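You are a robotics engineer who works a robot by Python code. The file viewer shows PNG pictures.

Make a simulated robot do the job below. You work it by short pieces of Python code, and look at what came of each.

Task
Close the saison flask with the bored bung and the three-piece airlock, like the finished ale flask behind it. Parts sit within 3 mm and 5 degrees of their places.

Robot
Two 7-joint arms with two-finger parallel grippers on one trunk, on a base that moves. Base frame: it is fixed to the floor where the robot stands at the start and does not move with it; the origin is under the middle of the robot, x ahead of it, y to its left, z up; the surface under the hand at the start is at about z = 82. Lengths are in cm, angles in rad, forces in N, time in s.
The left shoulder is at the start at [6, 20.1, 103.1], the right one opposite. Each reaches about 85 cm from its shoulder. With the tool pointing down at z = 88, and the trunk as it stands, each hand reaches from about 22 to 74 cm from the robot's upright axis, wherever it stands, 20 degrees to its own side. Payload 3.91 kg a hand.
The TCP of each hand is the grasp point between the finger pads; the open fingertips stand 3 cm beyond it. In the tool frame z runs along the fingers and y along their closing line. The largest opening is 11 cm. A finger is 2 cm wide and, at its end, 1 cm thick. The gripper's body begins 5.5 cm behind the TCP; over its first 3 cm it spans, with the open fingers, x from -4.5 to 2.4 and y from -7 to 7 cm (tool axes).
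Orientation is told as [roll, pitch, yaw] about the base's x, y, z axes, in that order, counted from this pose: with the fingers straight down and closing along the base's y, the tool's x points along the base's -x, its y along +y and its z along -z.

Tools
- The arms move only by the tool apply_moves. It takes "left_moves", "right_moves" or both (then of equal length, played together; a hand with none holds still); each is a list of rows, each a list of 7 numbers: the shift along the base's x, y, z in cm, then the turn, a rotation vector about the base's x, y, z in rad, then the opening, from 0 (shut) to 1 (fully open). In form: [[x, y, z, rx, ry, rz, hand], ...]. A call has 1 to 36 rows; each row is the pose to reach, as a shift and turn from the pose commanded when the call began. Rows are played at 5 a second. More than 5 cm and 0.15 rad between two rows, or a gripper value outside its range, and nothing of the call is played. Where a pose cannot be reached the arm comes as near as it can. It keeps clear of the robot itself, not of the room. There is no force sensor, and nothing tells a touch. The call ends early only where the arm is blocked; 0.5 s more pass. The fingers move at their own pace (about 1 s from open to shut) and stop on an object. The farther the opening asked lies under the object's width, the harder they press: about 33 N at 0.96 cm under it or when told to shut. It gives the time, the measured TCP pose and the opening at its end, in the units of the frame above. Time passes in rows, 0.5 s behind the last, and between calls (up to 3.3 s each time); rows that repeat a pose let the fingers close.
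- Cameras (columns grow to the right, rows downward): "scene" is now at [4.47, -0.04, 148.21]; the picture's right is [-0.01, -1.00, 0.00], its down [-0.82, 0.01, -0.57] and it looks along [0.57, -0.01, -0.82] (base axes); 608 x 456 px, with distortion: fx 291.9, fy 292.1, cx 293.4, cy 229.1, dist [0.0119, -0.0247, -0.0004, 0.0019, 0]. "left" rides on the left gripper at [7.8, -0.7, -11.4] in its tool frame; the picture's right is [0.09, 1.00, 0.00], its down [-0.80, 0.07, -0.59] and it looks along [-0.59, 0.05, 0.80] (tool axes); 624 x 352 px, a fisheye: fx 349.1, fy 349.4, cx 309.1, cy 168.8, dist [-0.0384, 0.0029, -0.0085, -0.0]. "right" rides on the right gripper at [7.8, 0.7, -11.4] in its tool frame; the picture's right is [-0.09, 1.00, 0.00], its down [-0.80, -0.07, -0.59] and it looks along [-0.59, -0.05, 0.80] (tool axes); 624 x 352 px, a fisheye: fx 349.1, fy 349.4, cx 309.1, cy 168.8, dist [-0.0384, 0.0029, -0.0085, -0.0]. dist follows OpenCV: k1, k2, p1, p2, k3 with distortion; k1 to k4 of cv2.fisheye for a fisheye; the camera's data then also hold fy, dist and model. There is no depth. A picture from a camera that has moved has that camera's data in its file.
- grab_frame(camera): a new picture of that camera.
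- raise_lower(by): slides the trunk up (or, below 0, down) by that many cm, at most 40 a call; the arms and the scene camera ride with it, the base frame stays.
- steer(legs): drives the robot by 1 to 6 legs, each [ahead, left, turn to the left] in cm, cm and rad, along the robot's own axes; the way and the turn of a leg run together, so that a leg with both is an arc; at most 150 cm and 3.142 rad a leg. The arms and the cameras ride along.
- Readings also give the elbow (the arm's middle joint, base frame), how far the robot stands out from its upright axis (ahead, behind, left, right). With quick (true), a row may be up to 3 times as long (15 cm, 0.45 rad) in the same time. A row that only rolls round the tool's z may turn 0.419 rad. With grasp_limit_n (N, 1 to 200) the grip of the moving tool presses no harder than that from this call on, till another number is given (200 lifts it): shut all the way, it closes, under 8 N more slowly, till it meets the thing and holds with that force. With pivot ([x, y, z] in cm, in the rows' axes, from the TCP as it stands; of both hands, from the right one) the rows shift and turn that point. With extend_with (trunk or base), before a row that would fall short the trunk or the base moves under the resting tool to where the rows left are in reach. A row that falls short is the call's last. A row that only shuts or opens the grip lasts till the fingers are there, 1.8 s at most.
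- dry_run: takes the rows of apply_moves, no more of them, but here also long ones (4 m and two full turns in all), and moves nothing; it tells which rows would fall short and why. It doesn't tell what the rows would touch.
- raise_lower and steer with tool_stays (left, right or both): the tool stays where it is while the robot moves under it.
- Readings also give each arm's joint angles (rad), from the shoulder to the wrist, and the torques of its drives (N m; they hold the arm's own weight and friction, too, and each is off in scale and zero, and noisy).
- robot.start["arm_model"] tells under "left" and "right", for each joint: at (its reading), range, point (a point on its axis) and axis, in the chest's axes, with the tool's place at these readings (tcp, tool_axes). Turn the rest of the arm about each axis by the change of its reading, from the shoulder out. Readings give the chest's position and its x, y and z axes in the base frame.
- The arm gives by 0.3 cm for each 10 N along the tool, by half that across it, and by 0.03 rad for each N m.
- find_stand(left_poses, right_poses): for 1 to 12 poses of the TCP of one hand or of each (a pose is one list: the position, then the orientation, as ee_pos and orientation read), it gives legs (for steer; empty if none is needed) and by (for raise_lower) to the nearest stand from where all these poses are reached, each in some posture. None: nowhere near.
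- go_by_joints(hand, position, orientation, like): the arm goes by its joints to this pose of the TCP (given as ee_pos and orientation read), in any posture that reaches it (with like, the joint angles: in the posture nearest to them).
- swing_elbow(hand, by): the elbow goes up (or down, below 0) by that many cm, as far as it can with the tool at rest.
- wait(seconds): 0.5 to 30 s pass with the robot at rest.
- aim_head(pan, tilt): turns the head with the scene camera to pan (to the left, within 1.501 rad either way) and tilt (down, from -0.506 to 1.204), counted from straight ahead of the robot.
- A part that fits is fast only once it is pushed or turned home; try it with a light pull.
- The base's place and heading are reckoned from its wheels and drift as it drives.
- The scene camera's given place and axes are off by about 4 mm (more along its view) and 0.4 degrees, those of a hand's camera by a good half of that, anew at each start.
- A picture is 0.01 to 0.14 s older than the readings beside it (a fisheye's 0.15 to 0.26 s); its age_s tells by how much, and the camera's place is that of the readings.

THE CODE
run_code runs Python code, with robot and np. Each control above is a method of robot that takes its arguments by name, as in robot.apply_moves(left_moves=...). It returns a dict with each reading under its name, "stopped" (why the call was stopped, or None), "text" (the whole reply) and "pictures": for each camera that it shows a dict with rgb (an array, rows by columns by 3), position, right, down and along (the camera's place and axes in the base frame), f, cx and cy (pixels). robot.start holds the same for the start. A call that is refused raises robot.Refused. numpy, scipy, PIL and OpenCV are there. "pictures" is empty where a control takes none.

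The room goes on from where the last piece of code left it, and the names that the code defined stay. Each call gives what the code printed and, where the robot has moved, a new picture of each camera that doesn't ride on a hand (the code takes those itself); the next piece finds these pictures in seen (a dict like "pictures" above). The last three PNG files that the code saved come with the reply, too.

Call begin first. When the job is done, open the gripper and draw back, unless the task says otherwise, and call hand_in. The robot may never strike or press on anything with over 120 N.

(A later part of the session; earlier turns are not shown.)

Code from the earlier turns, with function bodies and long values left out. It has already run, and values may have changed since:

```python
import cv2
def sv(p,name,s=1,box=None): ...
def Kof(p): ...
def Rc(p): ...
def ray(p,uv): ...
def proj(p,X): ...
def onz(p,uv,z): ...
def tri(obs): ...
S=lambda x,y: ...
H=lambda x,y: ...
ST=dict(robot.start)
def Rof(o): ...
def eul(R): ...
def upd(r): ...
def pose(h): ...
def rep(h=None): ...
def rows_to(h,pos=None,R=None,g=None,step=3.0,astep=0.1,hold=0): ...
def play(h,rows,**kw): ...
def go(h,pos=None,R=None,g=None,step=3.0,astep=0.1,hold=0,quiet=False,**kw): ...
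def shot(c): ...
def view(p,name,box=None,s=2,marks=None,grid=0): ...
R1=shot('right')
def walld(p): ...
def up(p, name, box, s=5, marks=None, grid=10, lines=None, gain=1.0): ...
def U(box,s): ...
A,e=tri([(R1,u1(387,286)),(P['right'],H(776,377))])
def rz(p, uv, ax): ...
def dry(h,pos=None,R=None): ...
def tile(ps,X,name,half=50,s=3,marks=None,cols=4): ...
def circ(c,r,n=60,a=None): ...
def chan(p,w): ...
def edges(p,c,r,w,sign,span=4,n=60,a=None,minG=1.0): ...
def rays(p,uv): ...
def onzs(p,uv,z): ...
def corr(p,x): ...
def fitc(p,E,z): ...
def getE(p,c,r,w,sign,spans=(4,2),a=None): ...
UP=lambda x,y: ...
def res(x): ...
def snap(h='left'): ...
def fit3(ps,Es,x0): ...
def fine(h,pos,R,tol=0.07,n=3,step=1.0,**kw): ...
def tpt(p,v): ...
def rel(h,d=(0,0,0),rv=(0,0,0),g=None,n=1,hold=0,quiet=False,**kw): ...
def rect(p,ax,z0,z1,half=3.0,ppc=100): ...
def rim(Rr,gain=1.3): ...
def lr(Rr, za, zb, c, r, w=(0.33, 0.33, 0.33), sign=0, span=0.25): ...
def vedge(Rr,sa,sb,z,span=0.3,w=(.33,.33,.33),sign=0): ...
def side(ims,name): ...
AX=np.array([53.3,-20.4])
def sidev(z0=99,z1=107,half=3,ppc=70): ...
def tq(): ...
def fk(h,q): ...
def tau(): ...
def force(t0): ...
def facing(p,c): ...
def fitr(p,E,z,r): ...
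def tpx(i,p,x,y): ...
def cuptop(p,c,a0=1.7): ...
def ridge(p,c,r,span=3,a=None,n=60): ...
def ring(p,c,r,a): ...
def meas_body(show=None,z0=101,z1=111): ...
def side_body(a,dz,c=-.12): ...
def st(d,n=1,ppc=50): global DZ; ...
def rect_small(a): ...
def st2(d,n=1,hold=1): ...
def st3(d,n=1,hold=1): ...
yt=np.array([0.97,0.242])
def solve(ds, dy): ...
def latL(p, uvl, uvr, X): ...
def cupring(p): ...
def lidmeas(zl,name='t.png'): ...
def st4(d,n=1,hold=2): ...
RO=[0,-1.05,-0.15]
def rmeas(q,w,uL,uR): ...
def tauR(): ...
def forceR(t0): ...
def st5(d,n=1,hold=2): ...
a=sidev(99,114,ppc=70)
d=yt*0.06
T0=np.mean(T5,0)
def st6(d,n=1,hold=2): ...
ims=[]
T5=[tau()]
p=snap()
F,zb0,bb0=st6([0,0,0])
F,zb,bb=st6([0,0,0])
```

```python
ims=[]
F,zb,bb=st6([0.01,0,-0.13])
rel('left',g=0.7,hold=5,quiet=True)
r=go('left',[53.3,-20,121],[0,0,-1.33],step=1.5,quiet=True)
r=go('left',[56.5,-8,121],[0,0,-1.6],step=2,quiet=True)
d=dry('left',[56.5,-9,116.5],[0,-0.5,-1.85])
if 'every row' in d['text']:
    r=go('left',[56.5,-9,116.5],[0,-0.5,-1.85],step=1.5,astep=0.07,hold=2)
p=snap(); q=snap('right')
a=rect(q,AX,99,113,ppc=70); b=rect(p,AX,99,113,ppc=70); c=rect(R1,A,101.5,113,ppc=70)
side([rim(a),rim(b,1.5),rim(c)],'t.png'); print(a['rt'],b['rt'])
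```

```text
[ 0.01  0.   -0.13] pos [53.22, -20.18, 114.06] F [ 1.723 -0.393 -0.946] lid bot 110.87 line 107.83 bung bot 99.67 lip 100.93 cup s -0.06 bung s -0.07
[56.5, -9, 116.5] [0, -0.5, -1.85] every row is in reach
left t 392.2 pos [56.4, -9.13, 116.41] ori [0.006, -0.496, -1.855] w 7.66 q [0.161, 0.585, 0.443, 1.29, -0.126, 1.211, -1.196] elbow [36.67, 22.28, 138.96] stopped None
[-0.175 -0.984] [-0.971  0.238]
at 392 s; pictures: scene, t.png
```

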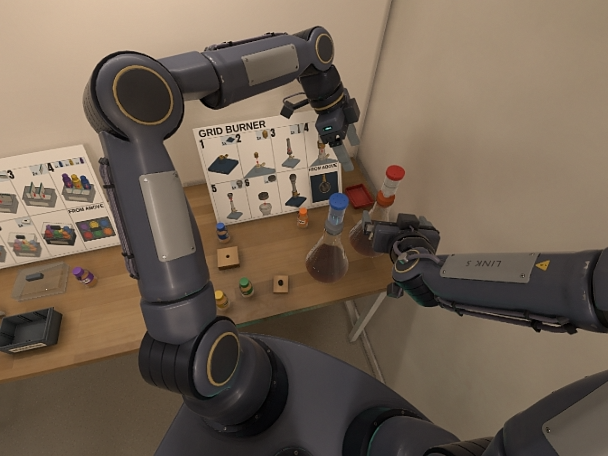

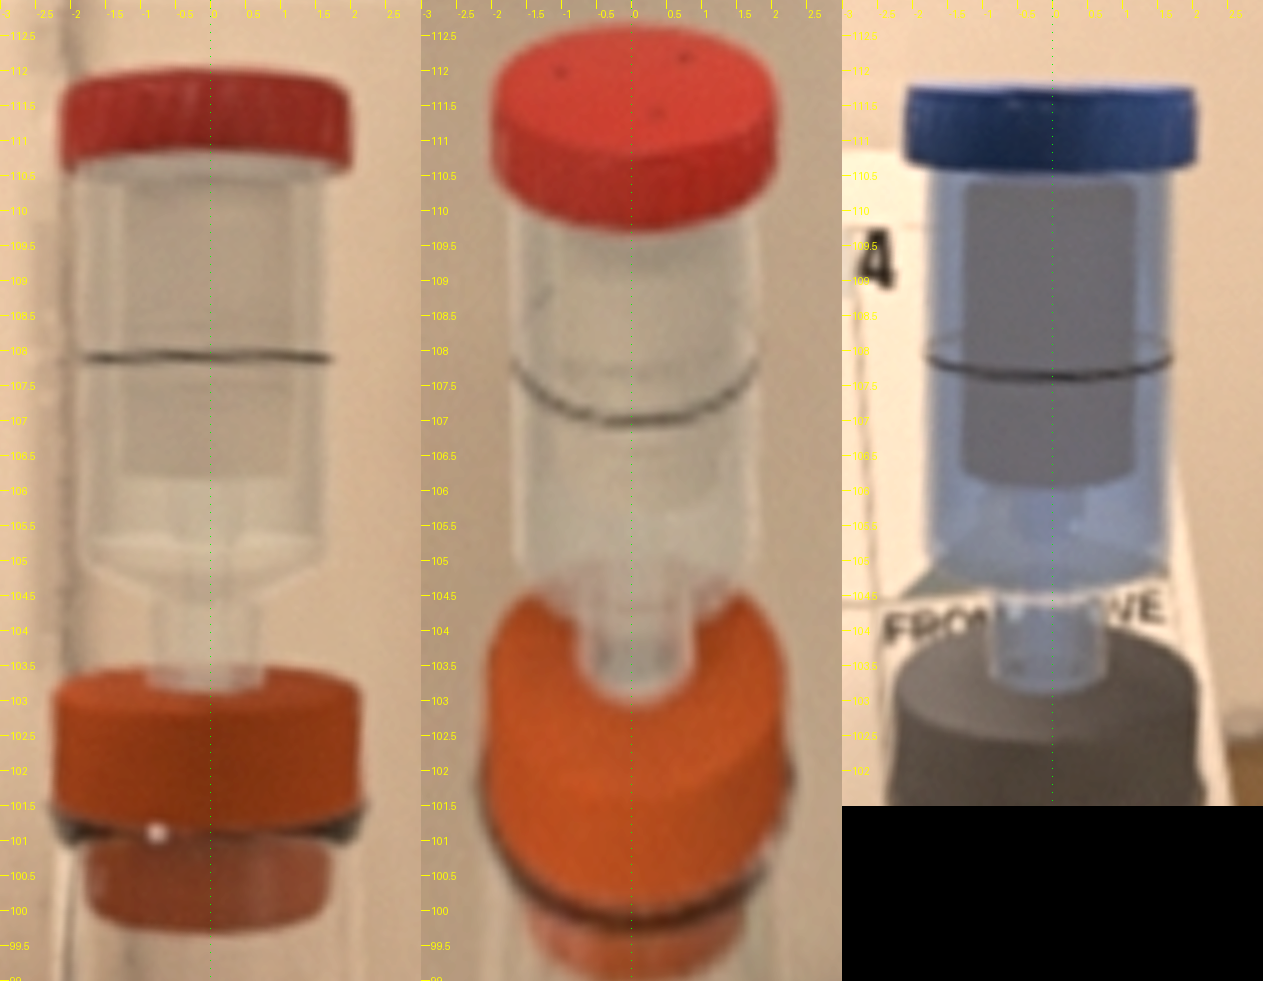

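```python
def avgshot(h,n=6):
    p=snap(h); p=dict(p); p['rgb']=np.mean([shot(h)['rgb'].astype(np.float32) for _ in range(n)],0).astype(np.float32); return p
outs=[]
for h in('right','left'):
    pp=avgshot(h); b=rect(pp,AX,104,111,2.5,100); g=b['im'].mean(2)
    lo,hi=np.percentile(g[150:550,110:390],[3,99.5]); b2=dict(b); b2['im']=np.repeat(np.clip((g-lo+4)/(hi-lo+8)*255,0,255)[:,:,None],3,2).astype(np.uint8)
    outs.append(rim(b2,1.0))
    print(h,'cup',lr(b,108.3,109.3,0,1.75,span=.2),'cap top',lr(b,108.4,109.4,0,1.2,span=.22,sign=1),'cap low',lr(b,106.2,106.9,0,1.2,span=.22,sign=1))
side(outs,'t.png')
r=go('left',[53,2,123],[0,0,-1.3],g=1.0,step=2,quiet=True)
r=go('left',[38,24,122],[0,0,-0.4],quiet=True)
r=go('right',[35,-17,114],[0,-1.0,-0.25],step=1.5); print(walld(ST['right_elbow']))
r=go('right',[30,-14,122],[0,-0.8,-0.4],step=2); print(walld(ST['right_elbow']))
s=shot('scene'); view(s,'s.png',(130,130,430,340),4)
```

```text
right cup (np.float64(-0.155), np.float64(3.57)) cap top (np.float64(-0.02), np.float64(2.42)) cap low (np.float64(-0.06), np.float64(2.36))
left cup (np.float64(0.15), np.float64(3.42)) cap top (np.float64(0.005), np.float64(2.83)) cap low (np.float64(-0.065), np.float64(2.69))
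right t 398.5 pos [35.04, -17.0, 113.86] ori [-0.012, -1.002, -0.24] w 10.99 q [-0.716, 0.213, 0.098, 2.391, -1.847, 0.735, 2.07] elbow [-0.09, -26.77, 146.18] stopped None
16.4748
right t 400.3 pos [29.94, -14.1, 122.25] ori [0.003, -0.8, -0.404] w 10.99 q [-0.85, 0.028, 0.239, 2.154, -1.016, 1.058, 1.489] elbow [-6.06, -28.35, 145.56] stopped None
16.347959999999997
at 400 s; pictures: scene, t.png, s.png
```

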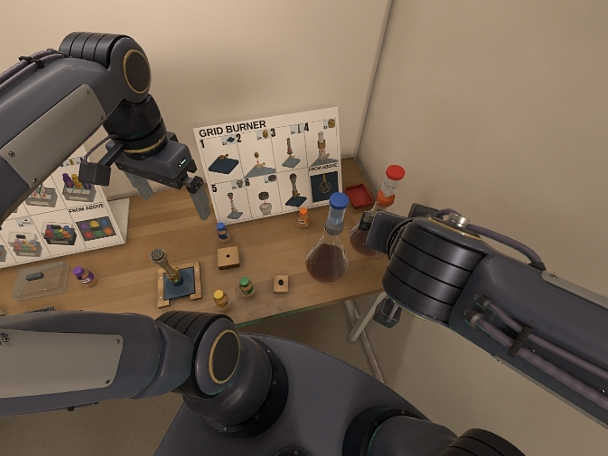

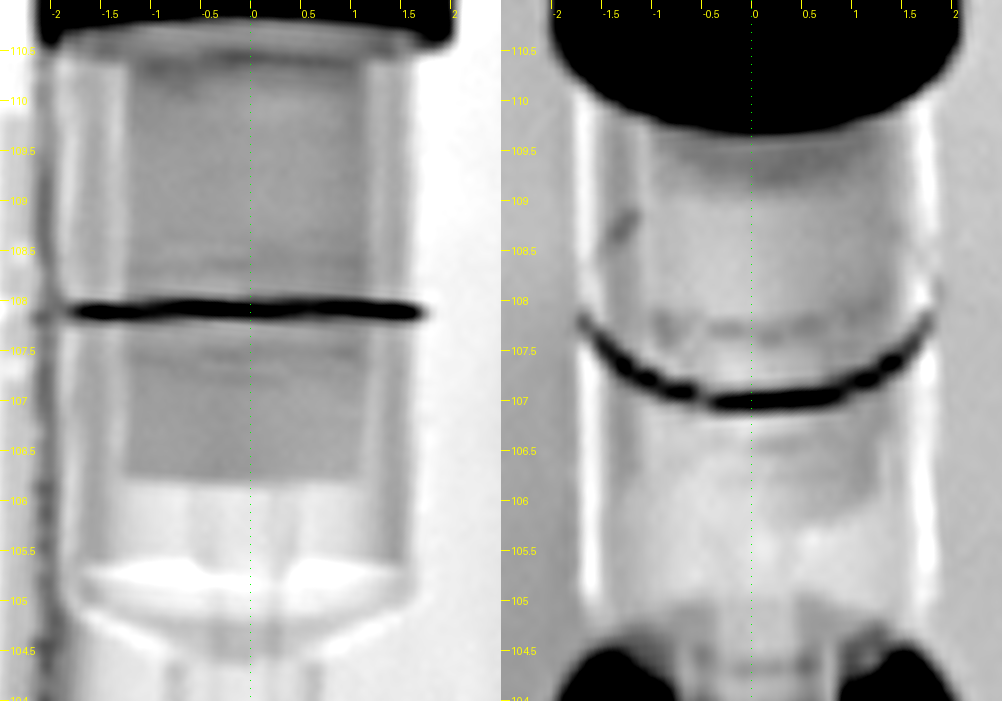

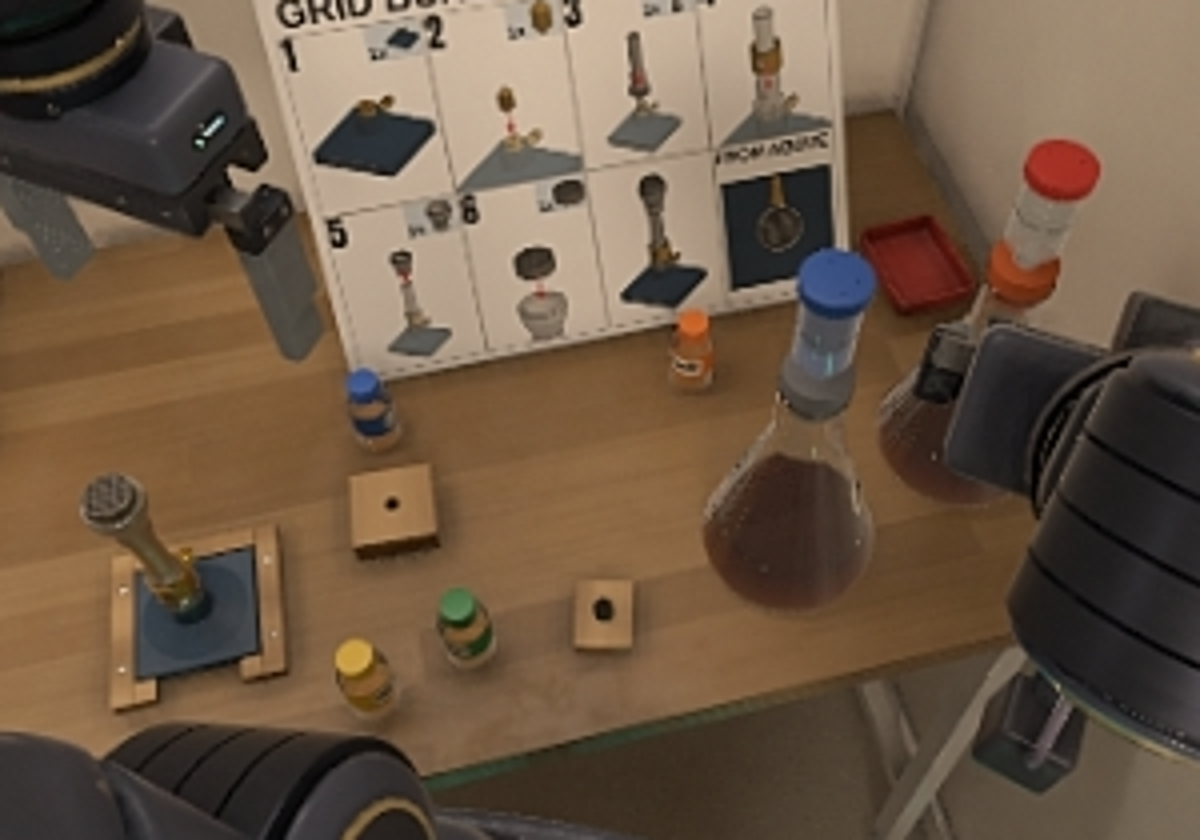

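Request:
hand_in()

```text
Handed in.
```

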